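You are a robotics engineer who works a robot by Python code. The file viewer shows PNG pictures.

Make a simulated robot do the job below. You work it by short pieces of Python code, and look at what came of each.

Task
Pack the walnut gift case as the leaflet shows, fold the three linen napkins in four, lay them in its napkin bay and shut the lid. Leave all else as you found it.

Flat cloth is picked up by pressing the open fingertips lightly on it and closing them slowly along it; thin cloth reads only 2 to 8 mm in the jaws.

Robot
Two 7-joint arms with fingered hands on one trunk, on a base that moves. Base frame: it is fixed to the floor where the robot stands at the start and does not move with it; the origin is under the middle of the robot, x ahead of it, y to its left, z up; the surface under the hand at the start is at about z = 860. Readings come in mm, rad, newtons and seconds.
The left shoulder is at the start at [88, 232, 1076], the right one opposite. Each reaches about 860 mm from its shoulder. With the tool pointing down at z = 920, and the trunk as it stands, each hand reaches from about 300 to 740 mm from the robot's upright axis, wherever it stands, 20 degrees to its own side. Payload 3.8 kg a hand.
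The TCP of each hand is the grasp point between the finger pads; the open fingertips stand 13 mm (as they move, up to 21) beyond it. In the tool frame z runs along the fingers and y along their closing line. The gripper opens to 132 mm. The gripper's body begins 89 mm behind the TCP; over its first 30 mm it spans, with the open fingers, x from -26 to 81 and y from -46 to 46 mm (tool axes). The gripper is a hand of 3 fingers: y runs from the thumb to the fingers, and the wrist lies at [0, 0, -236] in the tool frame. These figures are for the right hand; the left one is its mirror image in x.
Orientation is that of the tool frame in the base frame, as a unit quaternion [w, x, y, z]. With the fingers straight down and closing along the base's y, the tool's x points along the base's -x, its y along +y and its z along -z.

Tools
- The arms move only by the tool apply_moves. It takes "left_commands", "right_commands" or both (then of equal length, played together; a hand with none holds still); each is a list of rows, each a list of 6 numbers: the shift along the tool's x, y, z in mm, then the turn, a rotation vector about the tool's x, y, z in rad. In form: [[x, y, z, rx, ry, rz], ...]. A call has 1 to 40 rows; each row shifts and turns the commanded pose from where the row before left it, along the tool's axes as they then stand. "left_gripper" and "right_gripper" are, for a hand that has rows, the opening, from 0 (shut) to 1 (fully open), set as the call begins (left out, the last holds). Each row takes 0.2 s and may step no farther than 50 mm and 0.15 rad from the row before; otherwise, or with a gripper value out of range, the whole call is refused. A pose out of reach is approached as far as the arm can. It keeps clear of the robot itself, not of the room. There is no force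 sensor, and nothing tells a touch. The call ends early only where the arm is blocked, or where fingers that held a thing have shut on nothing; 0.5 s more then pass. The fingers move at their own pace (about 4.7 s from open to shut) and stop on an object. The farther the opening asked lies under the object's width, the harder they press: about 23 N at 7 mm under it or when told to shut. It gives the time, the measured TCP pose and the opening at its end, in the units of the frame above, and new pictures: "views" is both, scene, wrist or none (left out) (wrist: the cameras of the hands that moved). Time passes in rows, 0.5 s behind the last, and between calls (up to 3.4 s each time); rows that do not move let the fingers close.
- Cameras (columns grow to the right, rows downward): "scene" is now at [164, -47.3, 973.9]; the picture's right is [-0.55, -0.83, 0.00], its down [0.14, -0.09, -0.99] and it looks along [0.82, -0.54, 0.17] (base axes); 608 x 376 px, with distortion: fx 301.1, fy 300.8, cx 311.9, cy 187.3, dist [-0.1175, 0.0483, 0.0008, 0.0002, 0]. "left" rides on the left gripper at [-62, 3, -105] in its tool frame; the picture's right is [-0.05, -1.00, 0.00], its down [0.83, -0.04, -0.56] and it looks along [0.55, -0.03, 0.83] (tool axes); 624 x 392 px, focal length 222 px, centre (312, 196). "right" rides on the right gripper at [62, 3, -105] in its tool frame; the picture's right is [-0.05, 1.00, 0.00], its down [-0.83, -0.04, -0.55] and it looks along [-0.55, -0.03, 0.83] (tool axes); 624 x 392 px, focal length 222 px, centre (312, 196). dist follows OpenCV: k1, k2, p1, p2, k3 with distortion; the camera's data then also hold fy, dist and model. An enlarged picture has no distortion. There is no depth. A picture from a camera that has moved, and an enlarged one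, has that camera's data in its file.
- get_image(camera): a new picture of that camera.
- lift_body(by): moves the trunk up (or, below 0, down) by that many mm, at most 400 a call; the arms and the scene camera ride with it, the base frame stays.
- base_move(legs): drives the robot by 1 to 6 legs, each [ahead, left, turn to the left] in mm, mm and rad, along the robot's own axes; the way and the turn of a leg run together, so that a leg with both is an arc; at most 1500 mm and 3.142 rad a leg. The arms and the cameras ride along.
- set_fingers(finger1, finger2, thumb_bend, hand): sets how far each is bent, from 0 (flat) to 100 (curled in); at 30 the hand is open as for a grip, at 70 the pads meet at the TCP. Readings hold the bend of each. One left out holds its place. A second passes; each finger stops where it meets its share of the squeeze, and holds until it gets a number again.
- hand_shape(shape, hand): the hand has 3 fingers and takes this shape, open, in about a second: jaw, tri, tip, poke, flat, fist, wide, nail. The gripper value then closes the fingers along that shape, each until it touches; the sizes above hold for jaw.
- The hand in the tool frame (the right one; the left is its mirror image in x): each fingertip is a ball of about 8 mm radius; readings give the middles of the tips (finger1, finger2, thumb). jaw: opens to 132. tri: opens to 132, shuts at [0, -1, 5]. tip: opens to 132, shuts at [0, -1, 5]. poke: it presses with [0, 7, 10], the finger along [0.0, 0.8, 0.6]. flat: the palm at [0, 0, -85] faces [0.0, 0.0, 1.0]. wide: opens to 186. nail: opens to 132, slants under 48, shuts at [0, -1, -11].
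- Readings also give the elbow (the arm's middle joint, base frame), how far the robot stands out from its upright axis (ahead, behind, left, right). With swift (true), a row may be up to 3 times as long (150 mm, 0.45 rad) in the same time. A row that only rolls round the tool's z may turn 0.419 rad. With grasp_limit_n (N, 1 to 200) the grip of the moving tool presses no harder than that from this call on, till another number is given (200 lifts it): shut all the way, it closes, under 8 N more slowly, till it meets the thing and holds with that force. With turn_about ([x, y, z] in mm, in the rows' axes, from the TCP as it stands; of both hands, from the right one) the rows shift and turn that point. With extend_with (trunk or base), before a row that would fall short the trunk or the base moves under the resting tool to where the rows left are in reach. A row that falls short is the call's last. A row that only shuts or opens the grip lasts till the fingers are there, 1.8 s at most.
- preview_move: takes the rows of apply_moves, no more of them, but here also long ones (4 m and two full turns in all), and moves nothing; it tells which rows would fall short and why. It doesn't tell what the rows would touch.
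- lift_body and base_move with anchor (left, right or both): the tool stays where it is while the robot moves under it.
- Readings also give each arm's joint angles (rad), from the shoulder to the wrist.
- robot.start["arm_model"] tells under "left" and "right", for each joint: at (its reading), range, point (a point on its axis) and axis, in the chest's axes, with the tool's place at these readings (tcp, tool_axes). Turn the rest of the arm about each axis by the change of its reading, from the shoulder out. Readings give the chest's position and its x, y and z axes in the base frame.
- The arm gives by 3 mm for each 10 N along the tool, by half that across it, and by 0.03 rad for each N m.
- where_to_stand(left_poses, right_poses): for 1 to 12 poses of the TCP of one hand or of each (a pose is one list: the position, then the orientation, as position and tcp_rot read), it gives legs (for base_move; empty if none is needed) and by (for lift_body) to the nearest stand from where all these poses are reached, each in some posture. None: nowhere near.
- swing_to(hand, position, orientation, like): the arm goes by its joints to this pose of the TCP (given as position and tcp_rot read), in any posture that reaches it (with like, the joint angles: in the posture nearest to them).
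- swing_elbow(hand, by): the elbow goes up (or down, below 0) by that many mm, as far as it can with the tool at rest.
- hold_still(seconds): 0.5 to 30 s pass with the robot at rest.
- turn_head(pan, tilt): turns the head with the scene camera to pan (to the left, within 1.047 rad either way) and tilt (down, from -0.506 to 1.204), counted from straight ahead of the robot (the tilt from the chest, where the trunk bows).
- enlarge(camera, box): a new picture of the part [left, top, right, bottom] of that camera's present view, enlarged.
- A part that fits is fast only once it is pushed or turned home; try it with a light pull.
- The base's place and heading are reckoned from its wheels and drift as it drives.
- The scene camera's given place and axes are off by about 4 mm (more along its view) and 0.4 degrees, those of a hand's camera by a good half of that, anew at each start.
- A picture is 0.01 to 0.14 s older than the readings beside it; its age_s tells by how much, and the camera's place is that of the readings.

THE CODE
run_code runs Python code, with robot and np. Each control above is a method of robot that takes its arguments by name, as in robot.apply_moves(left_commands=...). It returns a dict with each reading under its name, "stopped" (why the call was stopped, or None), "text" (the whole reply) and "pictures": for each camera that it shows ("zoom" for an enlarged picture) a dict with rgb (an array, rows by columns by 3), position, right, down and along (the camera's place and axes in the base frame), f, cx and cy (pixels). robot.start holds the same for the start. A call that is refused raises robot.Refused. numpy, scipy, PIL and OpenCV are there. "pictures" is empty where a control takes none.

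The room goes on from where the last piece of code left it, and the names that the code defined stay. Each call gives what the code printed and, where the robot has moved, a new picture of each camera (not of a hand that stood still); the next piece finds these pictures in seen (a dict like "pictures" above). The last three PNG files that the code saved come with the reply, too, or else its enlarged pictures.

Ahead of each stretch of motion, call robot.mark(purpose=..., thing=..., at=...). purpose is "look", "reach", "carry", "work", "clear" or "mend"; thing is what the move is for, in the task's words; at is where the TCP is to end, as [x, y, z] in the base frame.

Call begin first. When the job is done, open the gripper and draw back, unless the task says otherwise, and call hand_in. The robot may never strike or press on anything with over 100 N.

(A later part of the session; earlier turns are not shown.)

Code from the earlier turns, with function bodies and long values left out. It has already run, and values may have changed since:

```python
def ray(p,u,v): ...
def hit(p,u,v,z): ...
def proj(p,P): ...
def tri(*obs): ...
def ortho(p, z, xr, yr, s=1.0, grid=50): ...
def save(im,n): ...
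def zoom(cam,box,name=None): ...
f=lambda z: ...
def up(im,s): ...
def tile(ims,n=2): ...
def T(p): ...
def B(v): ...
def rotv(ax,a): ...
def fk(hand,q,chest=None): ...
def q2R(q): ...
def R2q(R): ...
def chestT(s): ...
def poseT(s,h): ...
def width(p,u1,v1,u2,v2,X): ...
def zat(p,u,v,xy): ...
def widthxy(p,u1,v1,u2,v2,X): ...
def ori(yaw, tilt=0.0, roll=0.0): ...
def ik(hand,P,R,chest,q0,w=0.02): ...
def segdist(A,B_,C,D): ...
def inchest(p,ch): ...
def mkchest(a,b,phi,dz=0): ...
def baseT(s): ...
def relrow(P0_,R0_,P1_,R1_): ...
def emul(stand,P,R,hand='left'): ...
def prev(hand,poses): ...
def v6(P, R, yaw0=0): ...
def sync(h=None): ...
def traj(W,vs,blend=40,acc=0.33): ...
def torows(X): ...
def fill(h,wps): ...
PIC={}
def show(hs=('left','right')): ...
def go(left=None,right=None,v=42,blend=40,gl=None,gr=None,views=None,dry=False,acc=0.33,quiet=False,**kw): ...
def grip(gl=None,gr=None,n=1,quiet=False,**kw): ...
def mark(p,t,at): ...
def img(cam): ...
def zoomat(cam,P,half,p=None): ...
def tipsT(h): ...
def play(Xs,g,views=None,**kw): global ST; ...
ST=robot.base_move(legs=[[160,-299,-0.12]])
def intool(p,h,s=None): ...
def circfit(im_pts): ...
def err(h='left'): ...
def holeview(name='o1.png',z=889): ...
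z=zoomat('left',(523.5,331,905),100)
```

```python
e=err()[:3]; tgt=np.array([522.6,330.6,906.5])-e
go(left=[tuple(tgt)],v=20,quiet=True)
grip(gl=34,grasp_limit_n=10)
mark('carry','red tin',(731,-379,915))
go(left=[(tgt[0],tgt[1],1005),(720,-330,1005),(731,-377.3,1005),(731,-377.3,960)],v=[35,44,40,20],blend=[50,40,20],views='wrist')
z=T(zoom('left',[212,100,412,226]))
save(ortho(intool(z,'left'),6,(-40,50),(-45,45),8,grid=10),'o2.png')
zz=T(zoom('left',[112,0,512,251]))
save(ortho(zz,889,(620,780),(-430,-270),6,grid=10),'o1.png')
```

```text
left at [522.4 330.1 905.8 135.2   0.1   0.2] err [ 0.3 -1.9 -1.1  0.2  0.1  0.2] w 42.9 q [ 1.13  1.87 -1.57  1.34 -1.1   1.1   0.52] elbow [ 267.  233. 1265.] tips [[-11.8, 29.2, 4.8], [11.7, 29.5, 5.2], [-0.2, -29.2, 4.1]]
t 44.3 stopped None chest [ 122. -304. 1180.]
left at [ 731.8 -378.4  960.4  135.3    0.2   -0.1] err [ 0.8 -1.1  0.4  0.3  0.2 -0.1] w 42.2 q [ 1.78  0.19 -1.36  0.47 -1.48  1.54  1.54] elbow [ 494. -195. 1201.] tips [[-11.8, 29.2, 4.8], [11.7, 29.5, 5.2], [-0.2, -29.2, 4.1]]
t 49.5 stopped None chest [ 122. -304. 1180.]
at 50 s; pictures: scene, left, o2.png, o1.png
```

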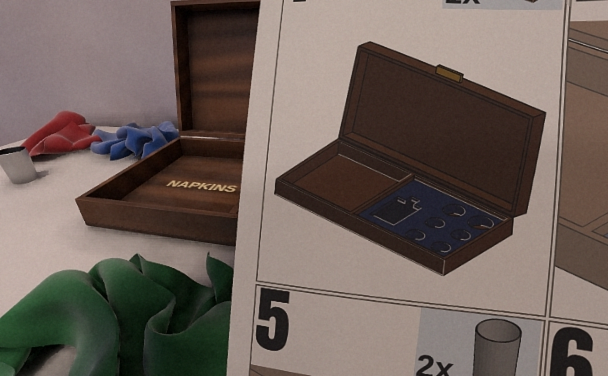

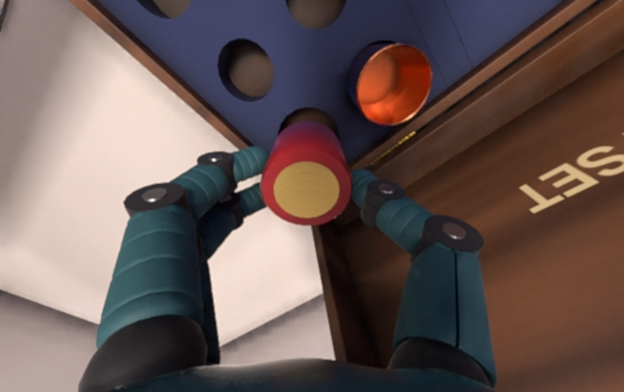

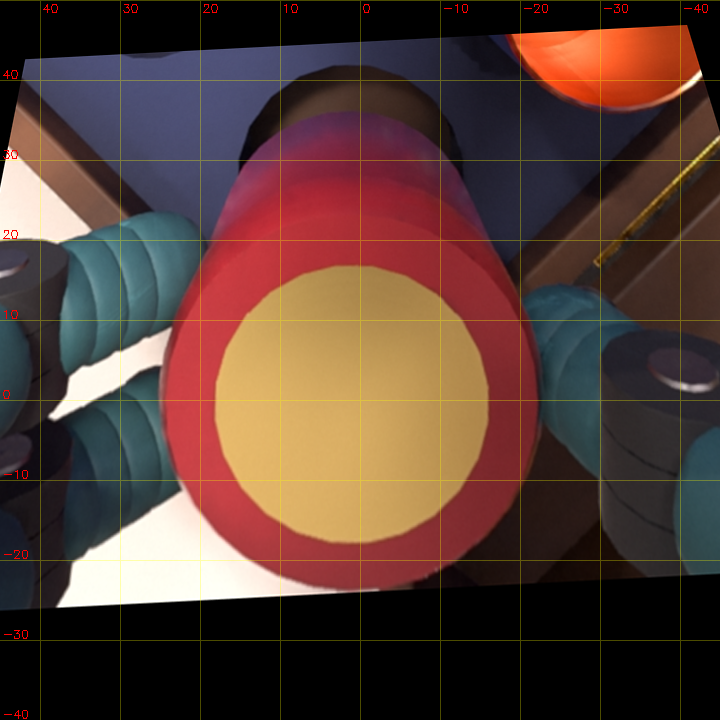

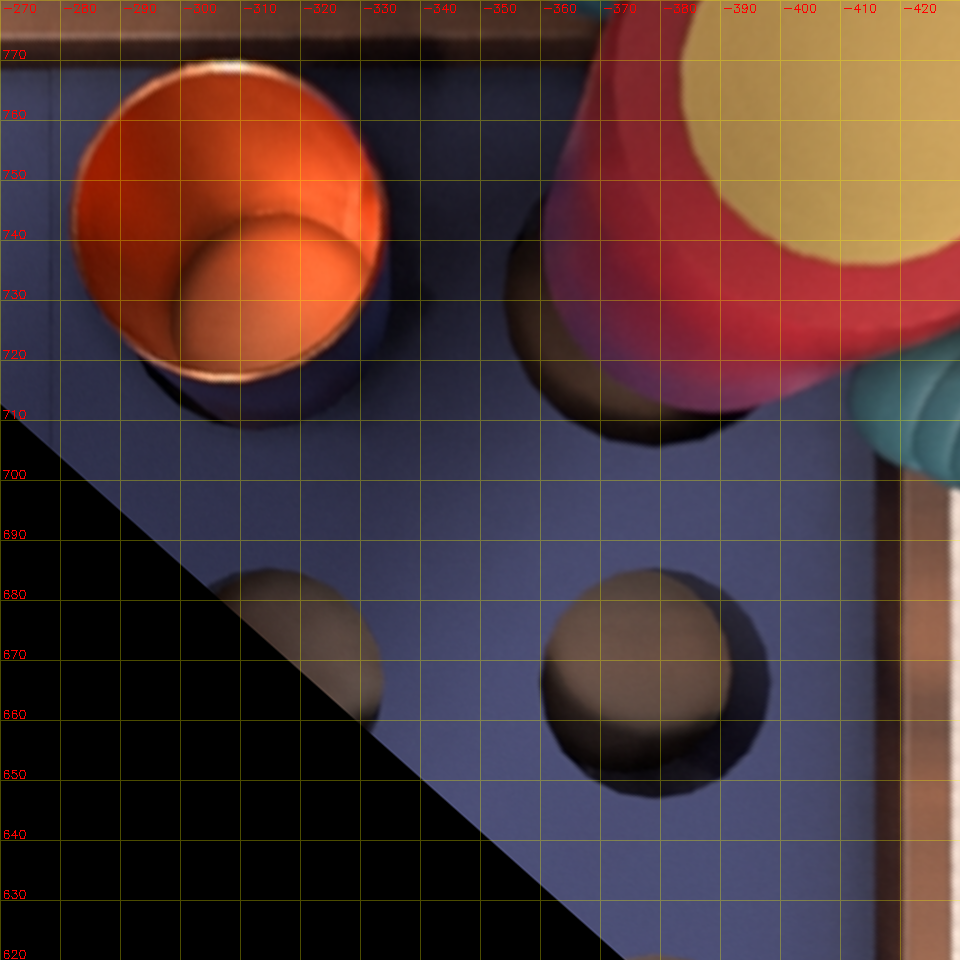

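```python
go(left=[(730.4,-376.8,945),(730.4,-376.8,913)],v=[14,9],blend=4,views='wrist')
```

```text
left at [ 731.7 -377.5  913.8  135.3    0.3   -0.2] err [ 1.3 -0.7  0.8  0.3  0.3 -0.2] w 42.2 q [ 1.71  0.16 -1.38  0.44 -1.5   1.48  1.53] elbow [ 493. -199. 1175.] tips [[-11.8, 29.2, 4.8], [11.7, 29.5, 5.2], [-0.2, -29.2, 4.1]]
t 51.0 stopped None chest [ 122. -304. 1180.]
at 51 s; pictures: scene, left
```

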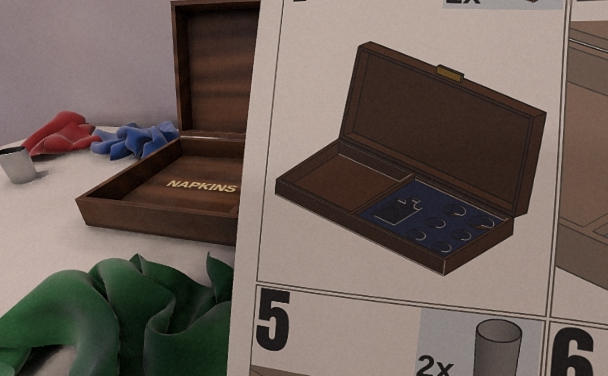

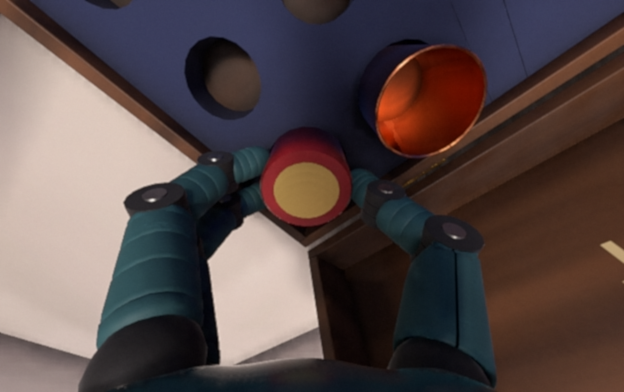

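```python
mark('clear','red tin',(731,-377,985))
grip(gl=53,quiet=True)
mark('reach','steel cup',(641,233,910))
go(left=[(730.4,-376.8,990),(690,-250,995),(641,234,990),(641,234,952)],v=[25,40,44,25],blend=[35,50,30],gl=58,views='wrist')
def cupview(c,z=916):
    zz=zoomat('left',(c[0],c[1],905),100)
    a0=int(c[0]//10*10);b0=int(c[1]//10*10)
    save(ortho(zz,z,(a0-35,a0+45),(b0-35,b0+45),9,grid=10),'o1.png'); return zz
z6=cupview((641,233)); Dpic=PIC['left']
```

```text
left at [641.  233.4 950.5 135.2   0.1  -0.1] err [-0.  -0.6 -1.5  0.2  0.1 -0.1] w 57.7 q [ 1.26  1.59 -1.31  1.2  -1.32  1.39  0.8 ] elbow [ 347.  207. 1233.] tips [[-11.8, 35.7, 5.1], [12.6, 37.0, 6.0], [-0.2, -38.0, 3.9]]
t 56.7 stopped None chest [ 121. -304. 1180.]
at 57 s; pictures: scene, left, o1.png
```

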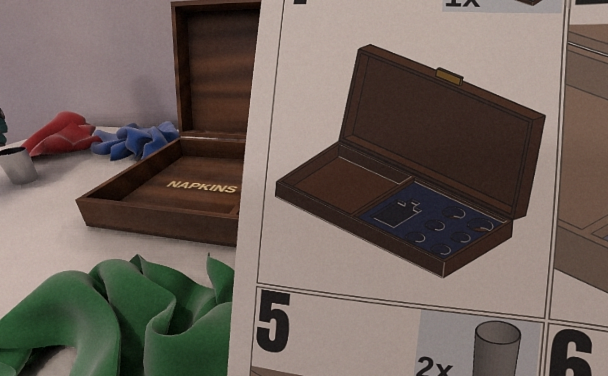

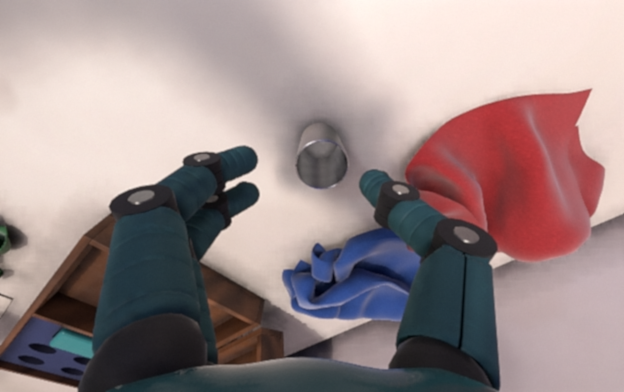

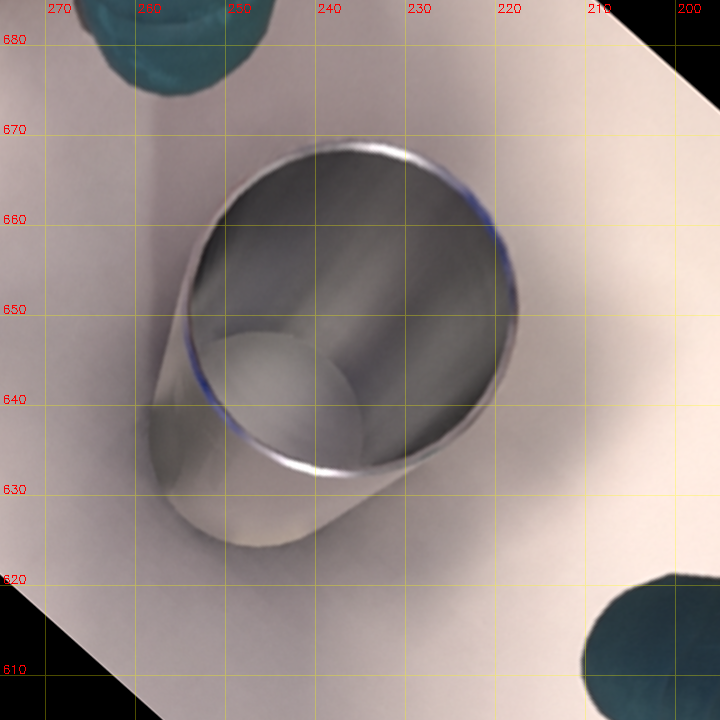

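```python
def pickcup(c,z=910):
    e=err()[:3]; tgt=np.array([c[0]+0.4,c[1]+1.1,z])-e
    go(left=[(tgt[0],tgt[1],936),tuple(tgt)],v=20,blend=8,quiet=True)
    grip(gl=25,grasp_limit_n=10)
    return tgt
def hoverpics(h):
    z=T(zoom('left',[212,100,412,226]))
    a=ortho(intool(z,'left'),5,(-30,50),(-40,40),8,grid=10)
    zz=T(zoom('left',[172,20,452,196]))
    a0=int(round(h[0]/10)*10);b0=int(round(h[1]/10)*10)
    b=ortho(zz,889,(a0-40,a0+40),(b0-40,b0+40),8,grid=10)
    save(tile([a,b]),'o1.png')
tgt=pickcup((650.6,236))
mark('carry','steel cup',(667,-314.6,918))
go(left=[(tgt[0],tgt[1],1000),(666.4,-313.4,1000),(666.4,-313.4,968)],v=[35,44,20],blend=[50,22],views='wrist')
hoverpics((666,-315))
```

```text
left at [651.1 236.8 910.3 135.2   0.   -0. ] err [ 0.  -0.9 -1.2  0.2  0.  -0. ] w 31.8 q [ 1.2   1.52 -1.32  1.13 -1.32  1.32  0.77] elbow [ 361.  202. 1213.] tips [[-11.7, 23.4, 5.1], [12.3, 24.1, 4.8], [0.1, -22.3, 3.9]]
t 59.3 stopped None chest [ 121. -304. 1180.]
left at [ 666.5 -314.2  967.   135.2   -0.1   -0.3] err [ 0.1 -0.8 -1.   0.2 -0.1 -0.3] w 31.8 q [ 1.69  0.63 -1.34  1.3  -1.49  1.53  1.93] elbow [ 517.  -55. 1213.] tips [[-11.7, 23.4, 5.1], [12.3, 24.1, 4.8], [0.1, -22.3, 3.9]]
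t 63.5 stopped None chest [ 122. -305. 1179.]
at 64 s; pictures: scene, left, o1.png
```

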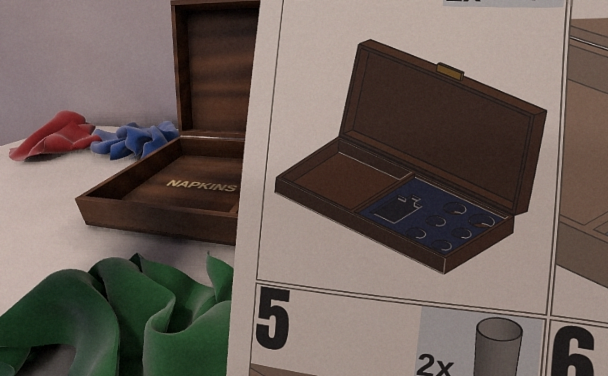

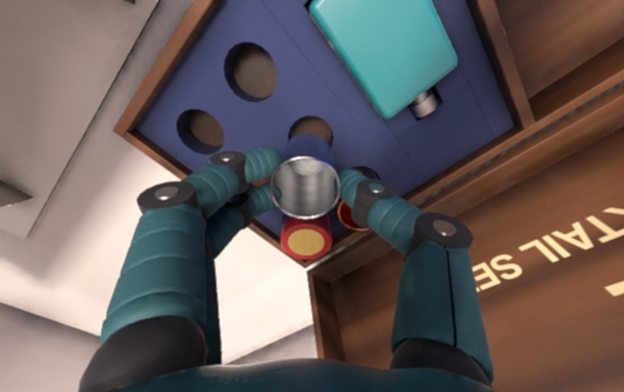

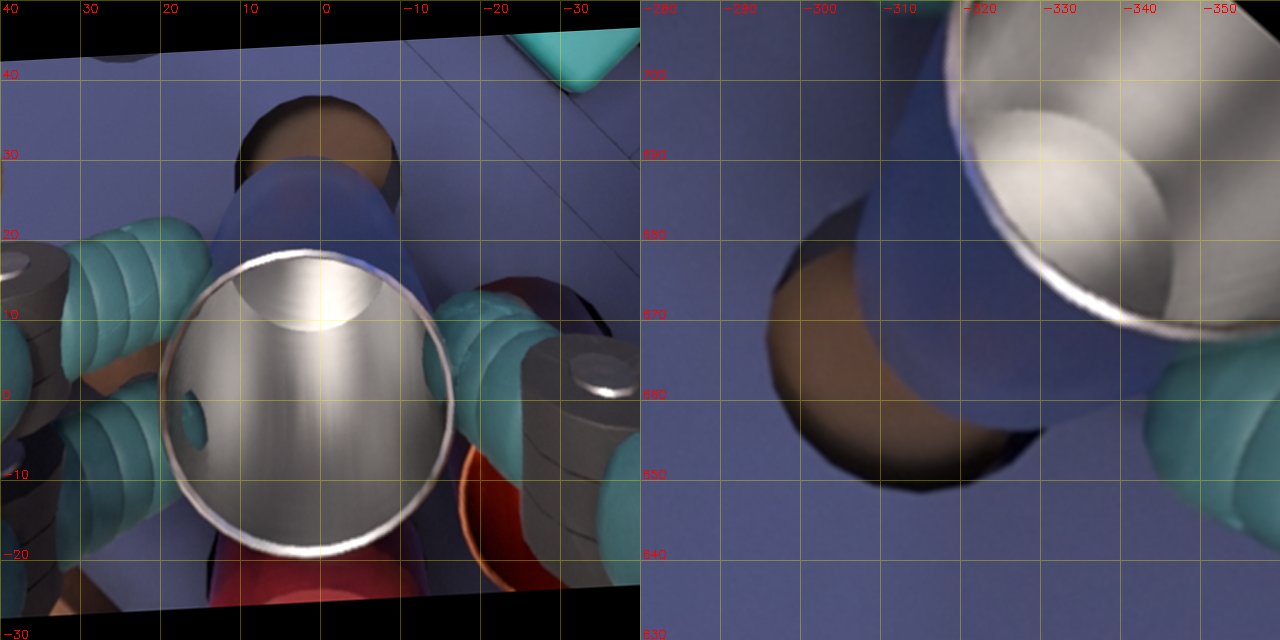

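```python
go(left=[(666.9,-311.3,948),(666.9,-311.3,918)],v=[14,9],blend=4,views='wrist')
```

```text
left at [ 667.2 -311.6  918.4  135.2    0.1   -0.3] err [ 0.3 -0.3  0.4  0.2  0.1 -0.3] w 31.4 q [ 1.63  0.6  -1.4   1.29 -1.52  1.44  1.92] elbow [ 516.  -56. 1192.] tips [[-11.7, 23.4, 5.1], [12.3, 24.1, 4.8], [0.1, -22.3, 3.9]]
t 65.1 stopped None chest [ 121. -305. 1180.]
at 65 s; pictures: scene, left
```

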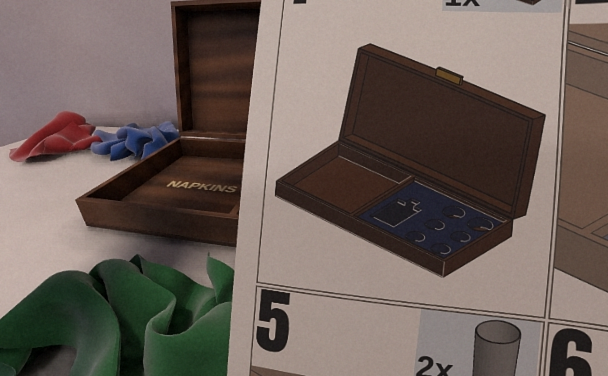

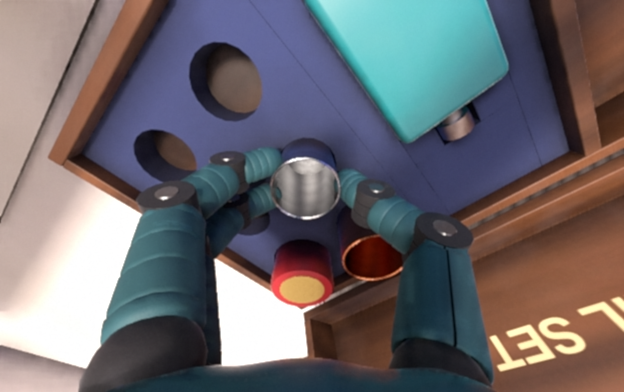

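```python
mark('clear','steel cup',(667,-311,985))
grip(gl=44,quiet=True)
W=[(666.9,-311.3,990),(560,-60,995),(371,275,990),(371,275,952)]
go(left=W,v=[25,44,44,25],blend=[35,80,30],dry=True)
mark('reach','steel cup',(371,274,910))
go(left=W,v=[25,44,44,25],blend=[35,80,30],gl=58,views='wrist')
z6=cupview((371,274)); Cpic=PIC['left']
```

```text
21 rows: every row is in reach
left 
left at [370.1 274.8 949.8 135.2   0.1   0.1] err [-0.9 -0.2 -2.2  0.2  0.1  0.1] w 57.7 q [ 1.31  2.4  -1.74  1.98 -1.25  1.06  0.65] elbow [ 111.  210. 1322.] tips [[-12.6, 36.1, 5.2], [12.0, 37.3, 5.7], [0.6, -37.7, 3.7]]
t 70.9 stopped None chest [ 122. -305. 1180.]
at 71 s; pictures: scene, left, o1.png
```

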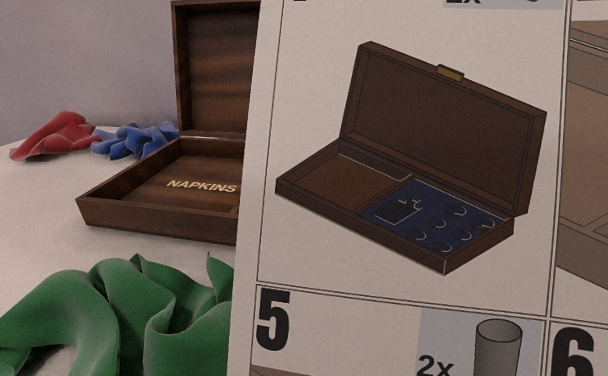

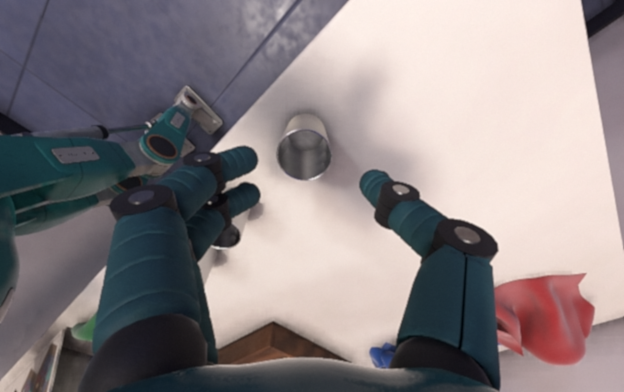

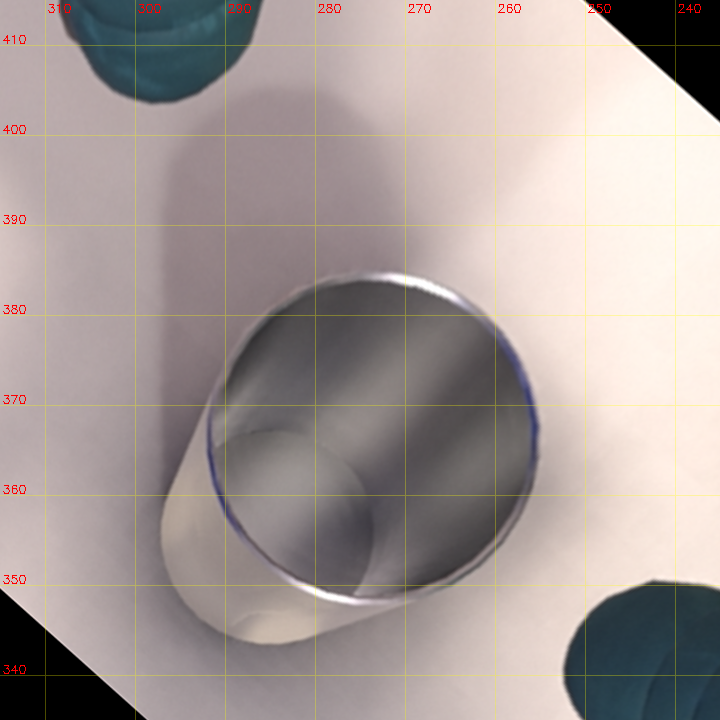

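```python
tgt=pickcup((366.3,273.6),z=909)
mark('carry','steel cup',(667,-379,918))
go(left=[(tgt[0],tgt[1],1010),(610,-140,1010),(666.3,-377.5,1010),(666.3,-377.5,968)],v=[35,44,44,20],blend=[55,80,25],views='wrist')
hoverpics((666,-380))
```

```text
left at [367.5 274.4 909.3 135.2   0.1   0.1] err [-0.1 -0.4 -1.9  0.2  0.1  0.1] w 32.6 q [ 1.31  2.34 -1.86  1.98 -1.29  0.94  0.67] elbow [ 127.  218. 1315.] tips [[-12.2, 22.5, 4.4], [12.6, 23.1, 5.2], [0.1, -23.2, 3.2]]
t 73.2 stopped None chest [ 122. -305. 1180.]
left at [ 666.5 -377.8  967.5  135.2    0.3   -0.3] err [ 0.2 -0.3 -0.5  0.2  0.3 -0.3] w 32.6 q [ 1.72  0.43 -1.32  1.09 -1.51  1.54  1.92] elbow [ 513. -120. 1208.] tips [[-12.2, 22.5, 4.4], [12.6, 23.1, 5.2], [0.1, -23.2, 3.2]]
t 78.3 stopped None chest [ 121. -305. 1180.]
at 78 s; pictures: scene, left, o1.png
```

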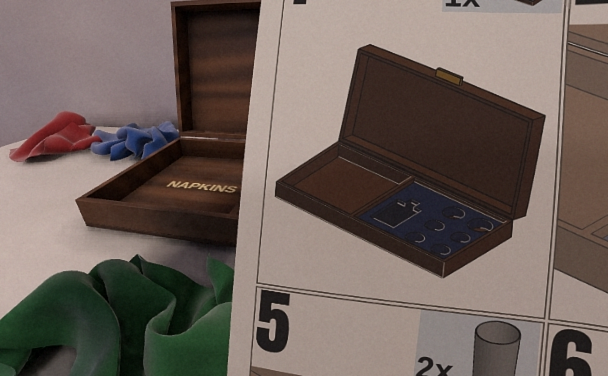

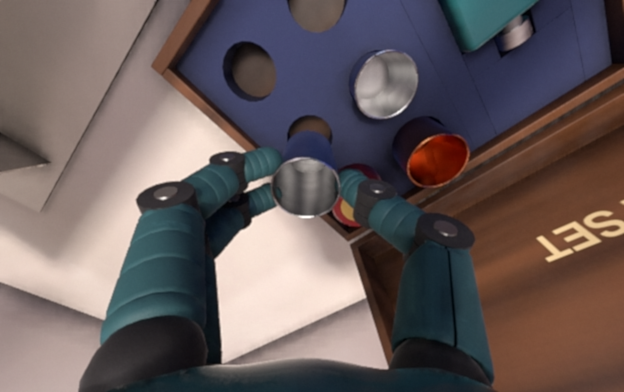

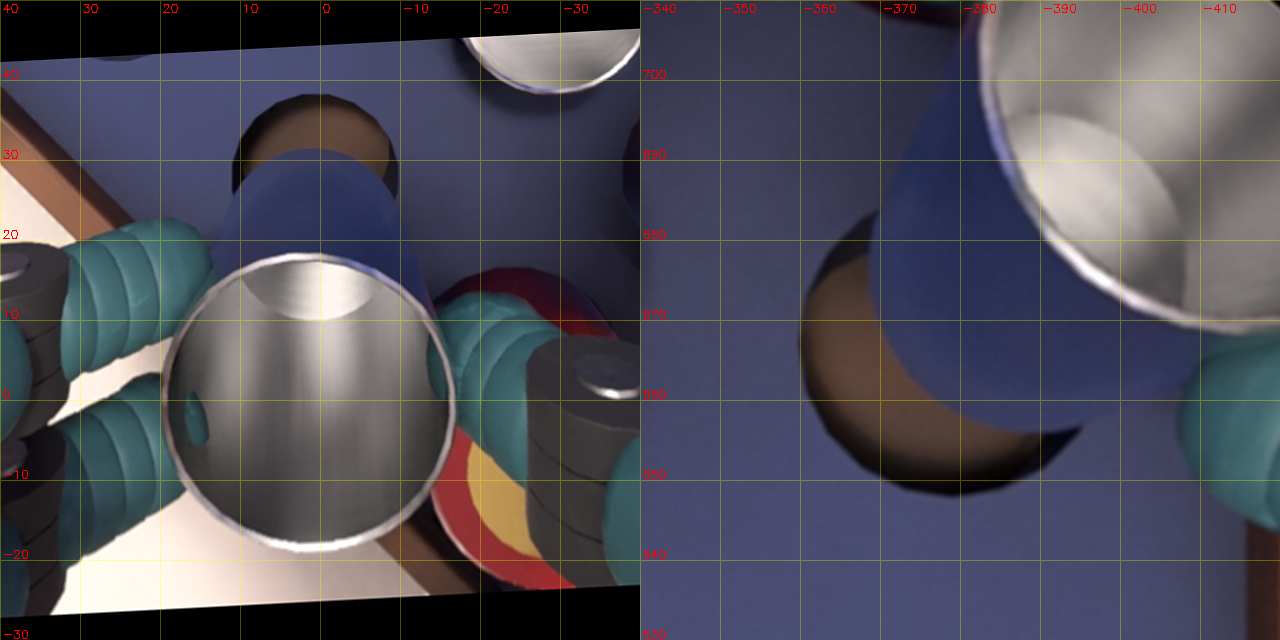

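```python
go(left=[(666.7,-376.8,948),(666.7,-376.8,917.5)],v=[14,9],blend=4)
assert err()[2]<3
mark('clear','steel cup',(667,-377,985))
grip(gl=44,quiet=True)
W=[(666.7,-376.8,1000),(610,-130,1000),(367,172,995),(367,172,952)]
go(left=W,v=[25,44,44,25],blend=[35,80,30],dry=True)
mark('reach','steel cup',(367,171,910))
go(left=W,v=[25,44,44,25],blend=[35,80,30],gl=58,views='wrist')
z6=cupview((367,171)); Bpic=PIC['left']
```

```text
left at [ 667.6 -377.   917.6  135.2    0.3   -0.3] err [ 0.9 -0.2  0.1  0.2  0.3 -0.3] w 32.6 q [ 1.65  0.4  -1.36  1.07 -1.56  1.47  1.92] elbow [ 514. -121. 1182.] tips [[-12.2, 22.5, 4.4], [12.6, 23.1, 5.2], [0.1, -23.2, 3.2]]
t 79.9 stopped None chest [ 121. -304. 1180.]
21 rows: every row is in reach
left 
left at [367.1 171.1 949.7 135.   -0.1   0.1] err [ 0.1 -0.9 -2.3  0.  -0.1  0.1] w 58.1 q [ 1.26  2.42 -1.62  2.33 -1.38  1.04  1.03] elbow [ 108.  205. 1332.] tips [[-12.0, 37.1, 5.3], [10.9, 37.0, 4.2], [0.0, -37.9, 4.0]]
t 85.7 stopped None chest [ 121. -305. 1180.]
at 86 s; pictures: scene, left, o1.png
```

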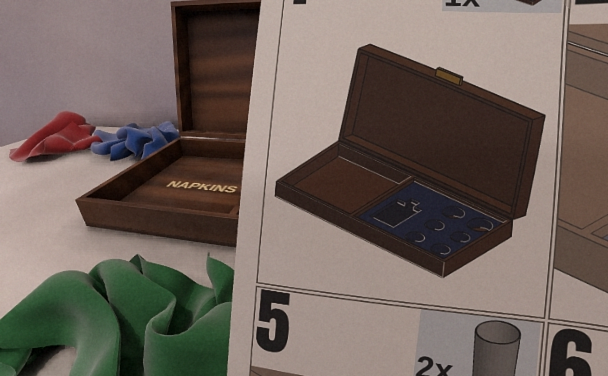

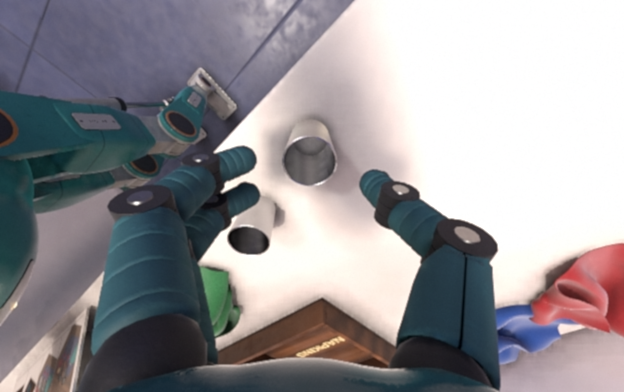

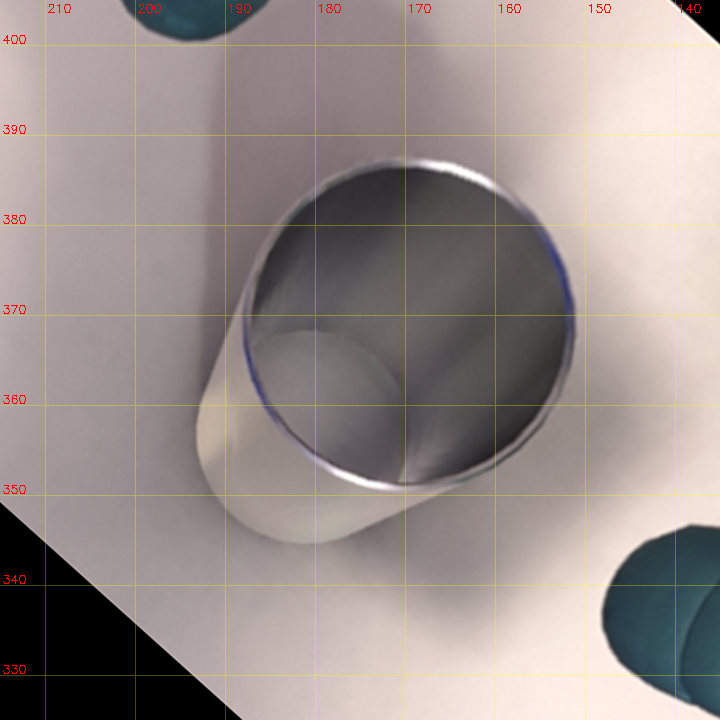

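```python
print('A',hit(Bpic,249.5,240,915.5))
tgt=pickcup((369.1,169.6),z=909)
mark('carry','steel cup',(603,-314,918))
go(left=[(tgt[0],tgt[1],1015),(590,-100,1015),(602.4,-312.8,1015),(602.4,-312.8,968)],v=[35,44,44,20],blend=[50,80,25],views='wrist')
hoverpics((602,-315))
```

```text
A [388.57  81.77 915.5 ]
left at [369.7 170.7 909.2 135.2  -0.1   0.1] err [ 0.3 -0.9 -2.1  0.2 -0.1  0.1] w 31.8 q [ 1.2   2.33 -1.7   2.31 -1.48  0.91  1.1 ] elbow [ 136.  215. 1327.] tips [[-12.6, 22.7, 5.3], [12.0, 23.4, 5.2], [0.0, -22.7, 3.7]]
t 88.3 stopped None chest [ 121. -305. 1180.]
left at [ 603.4 -312.9  967.1  135.2   -0.1   -0.2] err [ 1.  -0.1 -0.9  0.2 -0.1 -0.2] w 31.8 q [ 1.64  0.7  -1.27  1.6  -1.53  1.56  2.15] elbow [ 514.  -27. 1206.] tips [[-12.6, 22.7, 5.3], [12.0, 23.4, 5.2], [0.0, -24.1, 3.4]]
t 92.6 stopped None chest [ 122. -305. 1179.]
at 93 s; pictures: scene, left, o1.png
```

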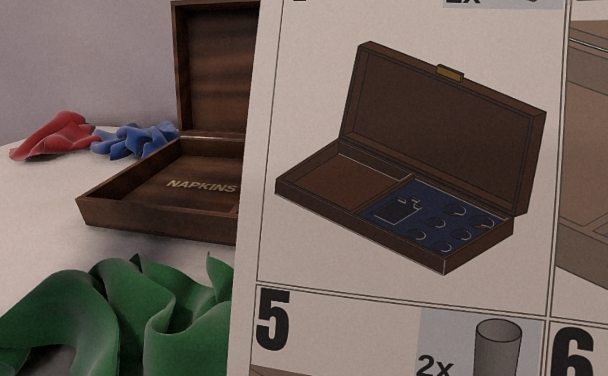

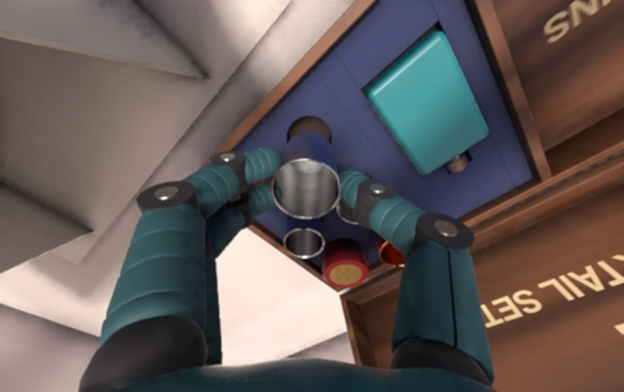

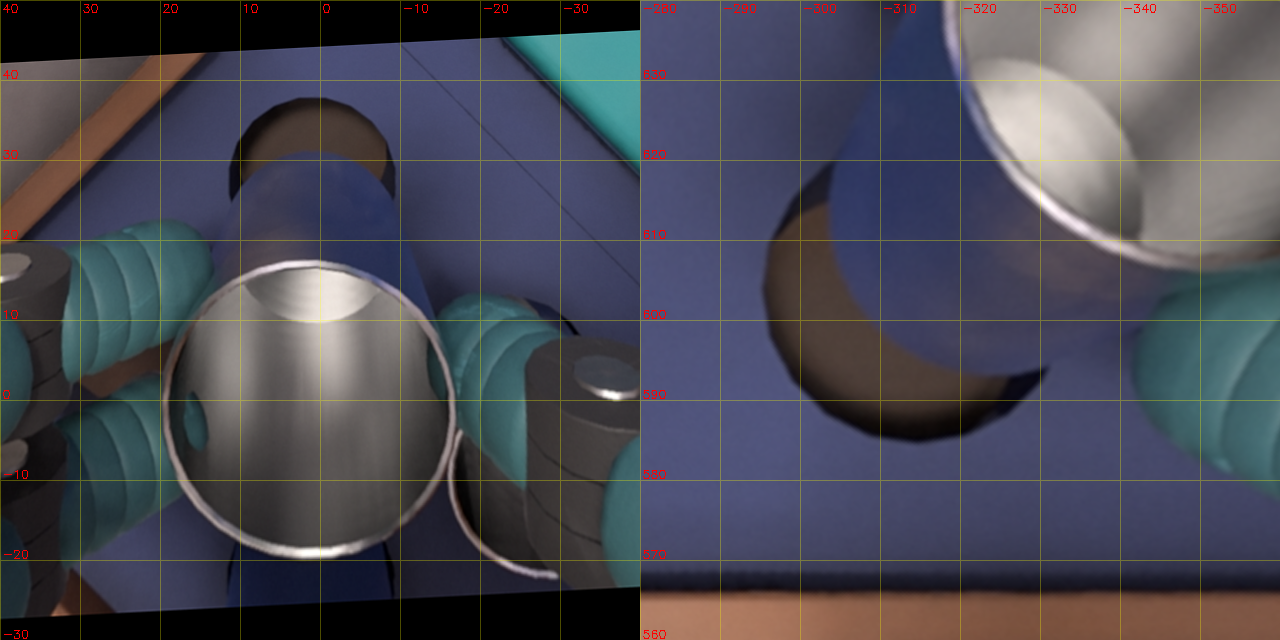

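```python
go(left=[(602.7,-312.4,948),(602.7,-312.4,917.5)],v=[14,9],blend=4)
assert err()[2]<3
mark('clear','steel cup',(603,-312,985))
grip(gl=44,quiet=True)
W=[(602.7,-312.4,1000),(590,-110,1000),(389,83.5,995),(389,83.5,952)]
go(left=W+[(389,83.5,910)],v=[25,44,44,25,20],blend=[35,80,30,5],dry=True)
mark('reach','steel cup',(389,83,910))
go(left=W,v=[25,44,44,25],blend=[35,80,30],gl=58,views='wrist')
z6=cupview((389,82)); Apic=PIC['left']
```

```text
left at [ 603.7 -312.7  917.6  135.2   -0.    -0.2] err [ 1.  -0.3  0.1  0.2 -0.  -0.2] w 31.4 q [ 1.56  0.67 -1.32  1.59 -1.61  1.49  2.15] elbow [ 514.  -29. 1179.] tips [[-12.0, 22.1, 4.2], [12.0, 22.7, 5.2], [0.0, -24.1, 3.4]]
t 94.3 stopped None chest [ 122. -304. 1180.]
19 rows: every row is in reach
left 
left at [389.1  82.9 950.2 135.    0.   -0. ] err [ 0.1 -0.6 -1.8  0.   0.  -0. ] w 57.4 q [ 1.19  2.25 -1.4   2.5  -1.45  1.07  1.44] elbow [ 162.  219. 1326.] tips [[-11.2, 35.9, 4.7], [12.3, 36.5, 5.1], [-0.4, -37.9, 4.1]]
t 99.4 stopped None chest [ 121. -305. 1180.]
at 99 s; pictures: scene, left, o1.png
```

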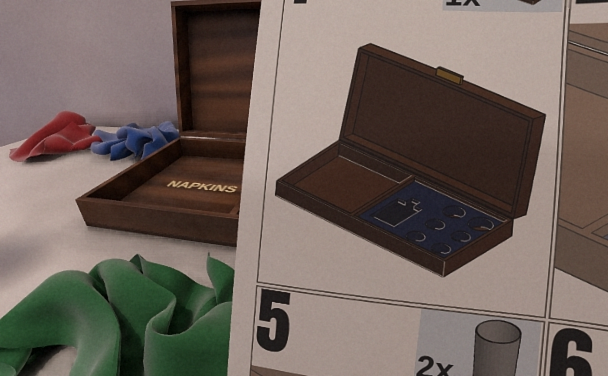

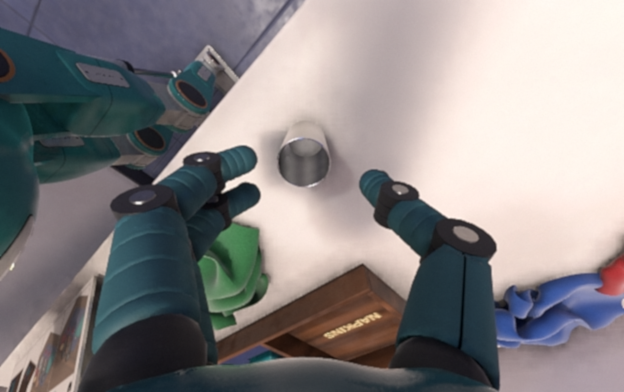

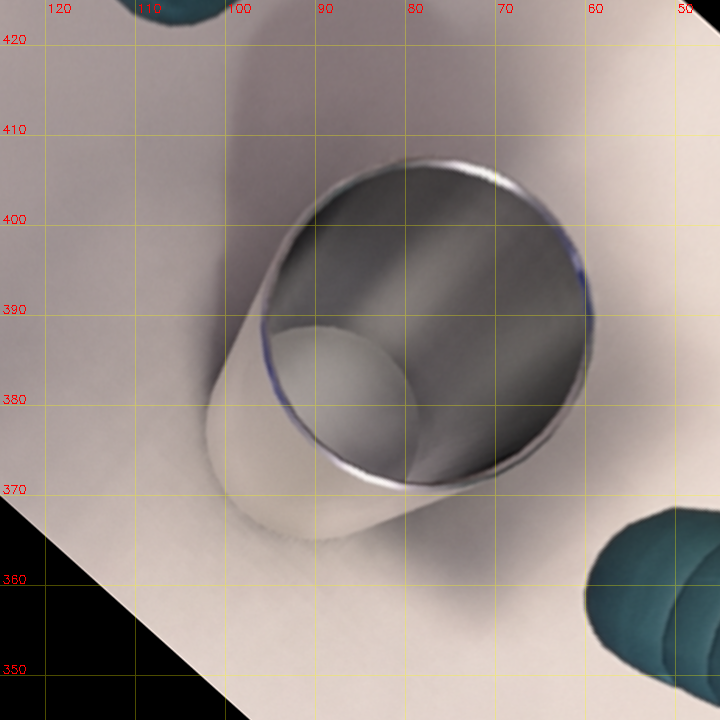

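```python
tgt=pickcup((389,77.5),z=909)
mark('carry','steel cup',(603,-378,918))
go(left=[(tgt[0]+1,tgt[1]+1,940),(440,70,1015),(600,-90,1020),(602.7,-377,1015),(602.7,-377,968)],v=[30,40,44,44,20],blend=[15,40,80,25],views='wrist')
hoverpics((602,-380))
```

```text
left at [390.   78.7 909.3 135.2   0.    0.2] err [ 0.7 -0.6 -1.5  0.2  0.   0.2] w 32.2 q [ 1.11  2.15 -1.47  2.5  -1.61  0.97  1.55] elbow [ 192.  226. 1314.] tips [[-12.6, 23.1, 5.2], [11.7, 24.3, 4.5], [0.5, -22.8, 3.0]]
t 101.8 stopped None chest [ 121. -304. 1180.]
left at [ 603.9 -377.8  966.   135.2   -0.1   -0.2] err [ 1.2 -0.8 -2.   0.2 -0.1 -0.2] w 31.8 q [ 1.7   0.51 -1.3   1.41 -1.53  1.55  2.16] elbow [ 517.  -92. 1207.] tips [[-12.6, 23.1, 5.2], [11.9, 22.9, 5.5], [-0.4, -24.2, 4.0]]
t 106.0 stopped None chest [ 122. -305. 1180.]
at 106 s; pictures: scene, left, o1.png
```

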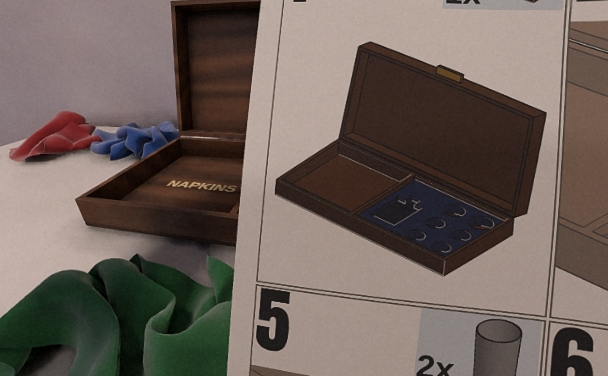

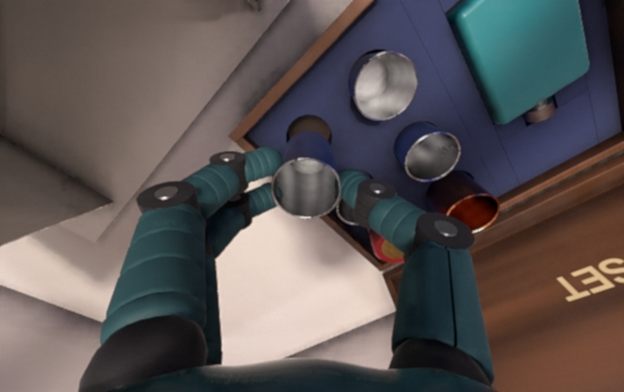

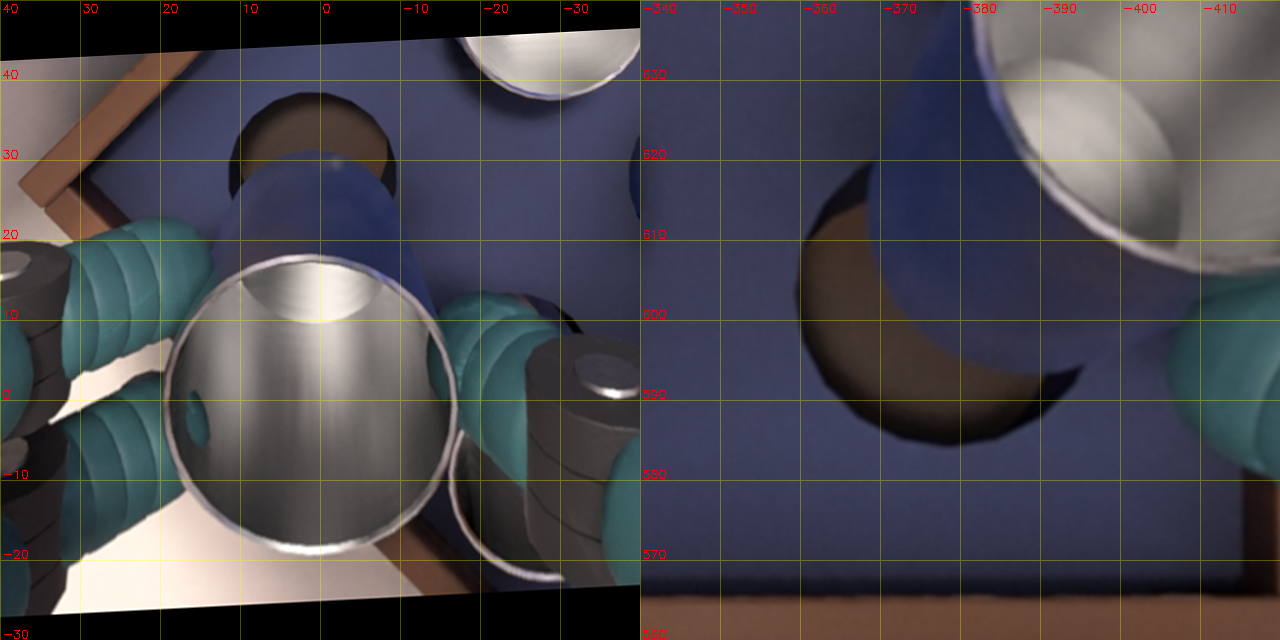

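```python
go(left=[(602.1,-376,948),(602.1,-376,917.5)],v=[14,9],blend=4)
assert err()[2]<3
mark('clear','steel cup',(590,-200,1040))
grip(gl=44,quiet=True)
go(left=[(602.1,-376,1000),(590,-230,1045)],v=[25,40],blend=[35],views='wrist')
zz=T(zoom('left',[0,30,400,281])); save(up(zz['rgb'],2),'z.png')
```

```text
left at [ 603.3 -376.6  917.5  135.2    0.1   -0.3] err [ 1.2 -0.6 -0.   0.2  0.1 -0.3] w 31.8 q [ 1.62  0.49 -1.34  1.41 -1.59  1.48  2.16] elbow [ 517.  -91. 1180.] tips [[-12.6, 23.1, 5.2], [11.9, 22.9, 5.5], [0.0, -22.9, 2.2]]
t 107.7 stopped None chest [ 121. -304. 1180.]
left at [ 590.7 -230.  1043.2  135.1    0.1   -0.2] err [ 0.7  0.  -1.8  0.1  0.1 -0.2] w 44.4 q [ 1.68  0.97 -1.18  1.79 -1.4   1.66  2.1 ] elbow [ 488.   49. 1247.] tips [[-12.4, 29.6, 4.9], [12.6, 30.0, 4.7], [0.2, -30.3, 3.4]]
t 111.1 stopped None chest [ 122. -304. 1180.]
at 111 s; pictures: scene, left, z.png
```

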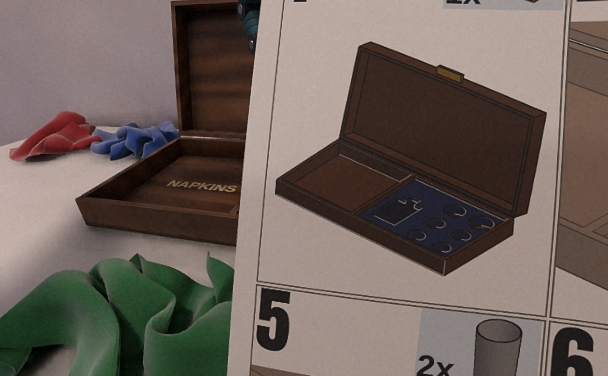

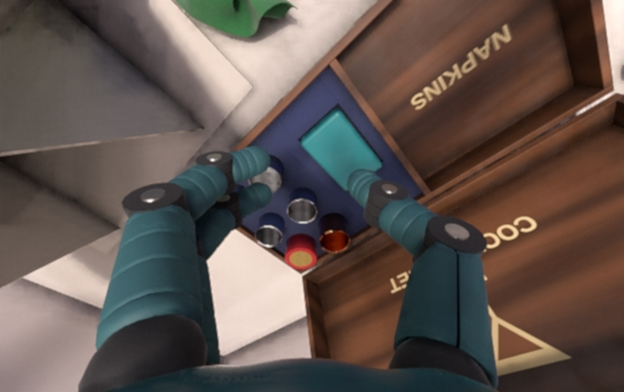

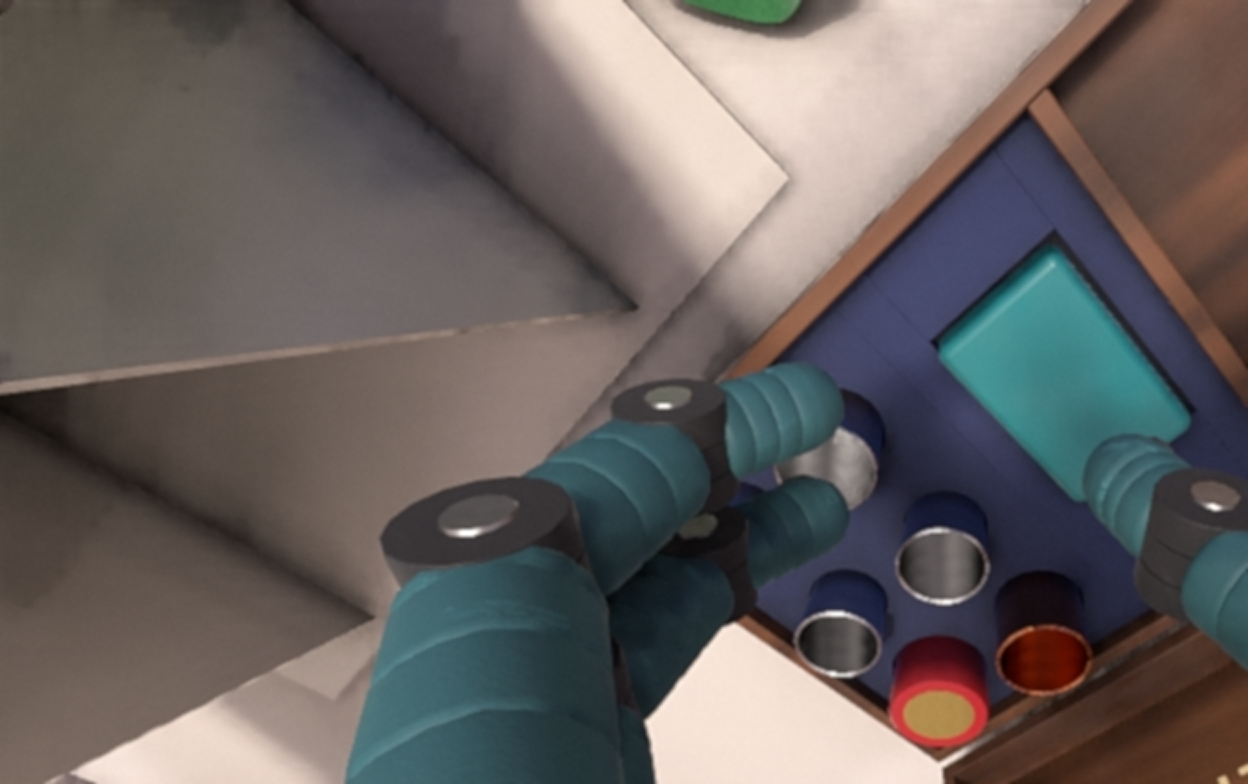

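```python
mark('reach','green napkin',(470,-110,1050))
go(left=[(475,-115,1050,135)],gl=132,views='wrist')
def head(pan,tilt):
    global ST
    ST=robot.turn_head(pan=pan,tilt=tilt); PIC['scene']=T(ST['pictures']['scene']); print('head',ST['head pan, tilt'],PIC['scene']['position'],PIC['scene']['along'])
head(0.9,0.75)
zg=zoomat('left',(420,-150,880),130); save(up(zg['rgb'],2),'z.png')
save(ortho(zg,880,(320,530),(-280,0),4.2,grid=20),'o1.png')
```

```text
left at [ 475.6 -115.6 1047.3  135.1    0.1   -0.1] err [ 0.6 -0.6 -2.7  0.1  0.1 -0.1] w 131.0 q [ 1.56  1.46 -1.05  2.33 -1.26  1.6   2.16] elbow [ 391.  172. 1265.] tips [[-12.1, 73.5, 4.8], [12.4, 74.0, 5.4], [0.0, -74.5, 4.6]]
t 113.0 stopped None chest [ 122. -305. 1180.]
head [0.801, 0.75] [ 307.66 -266.87 1041.3 ] [ 0.57  0.46 -0.68]
at 114 s; pictures: scene, left, z.png, o1.png
```

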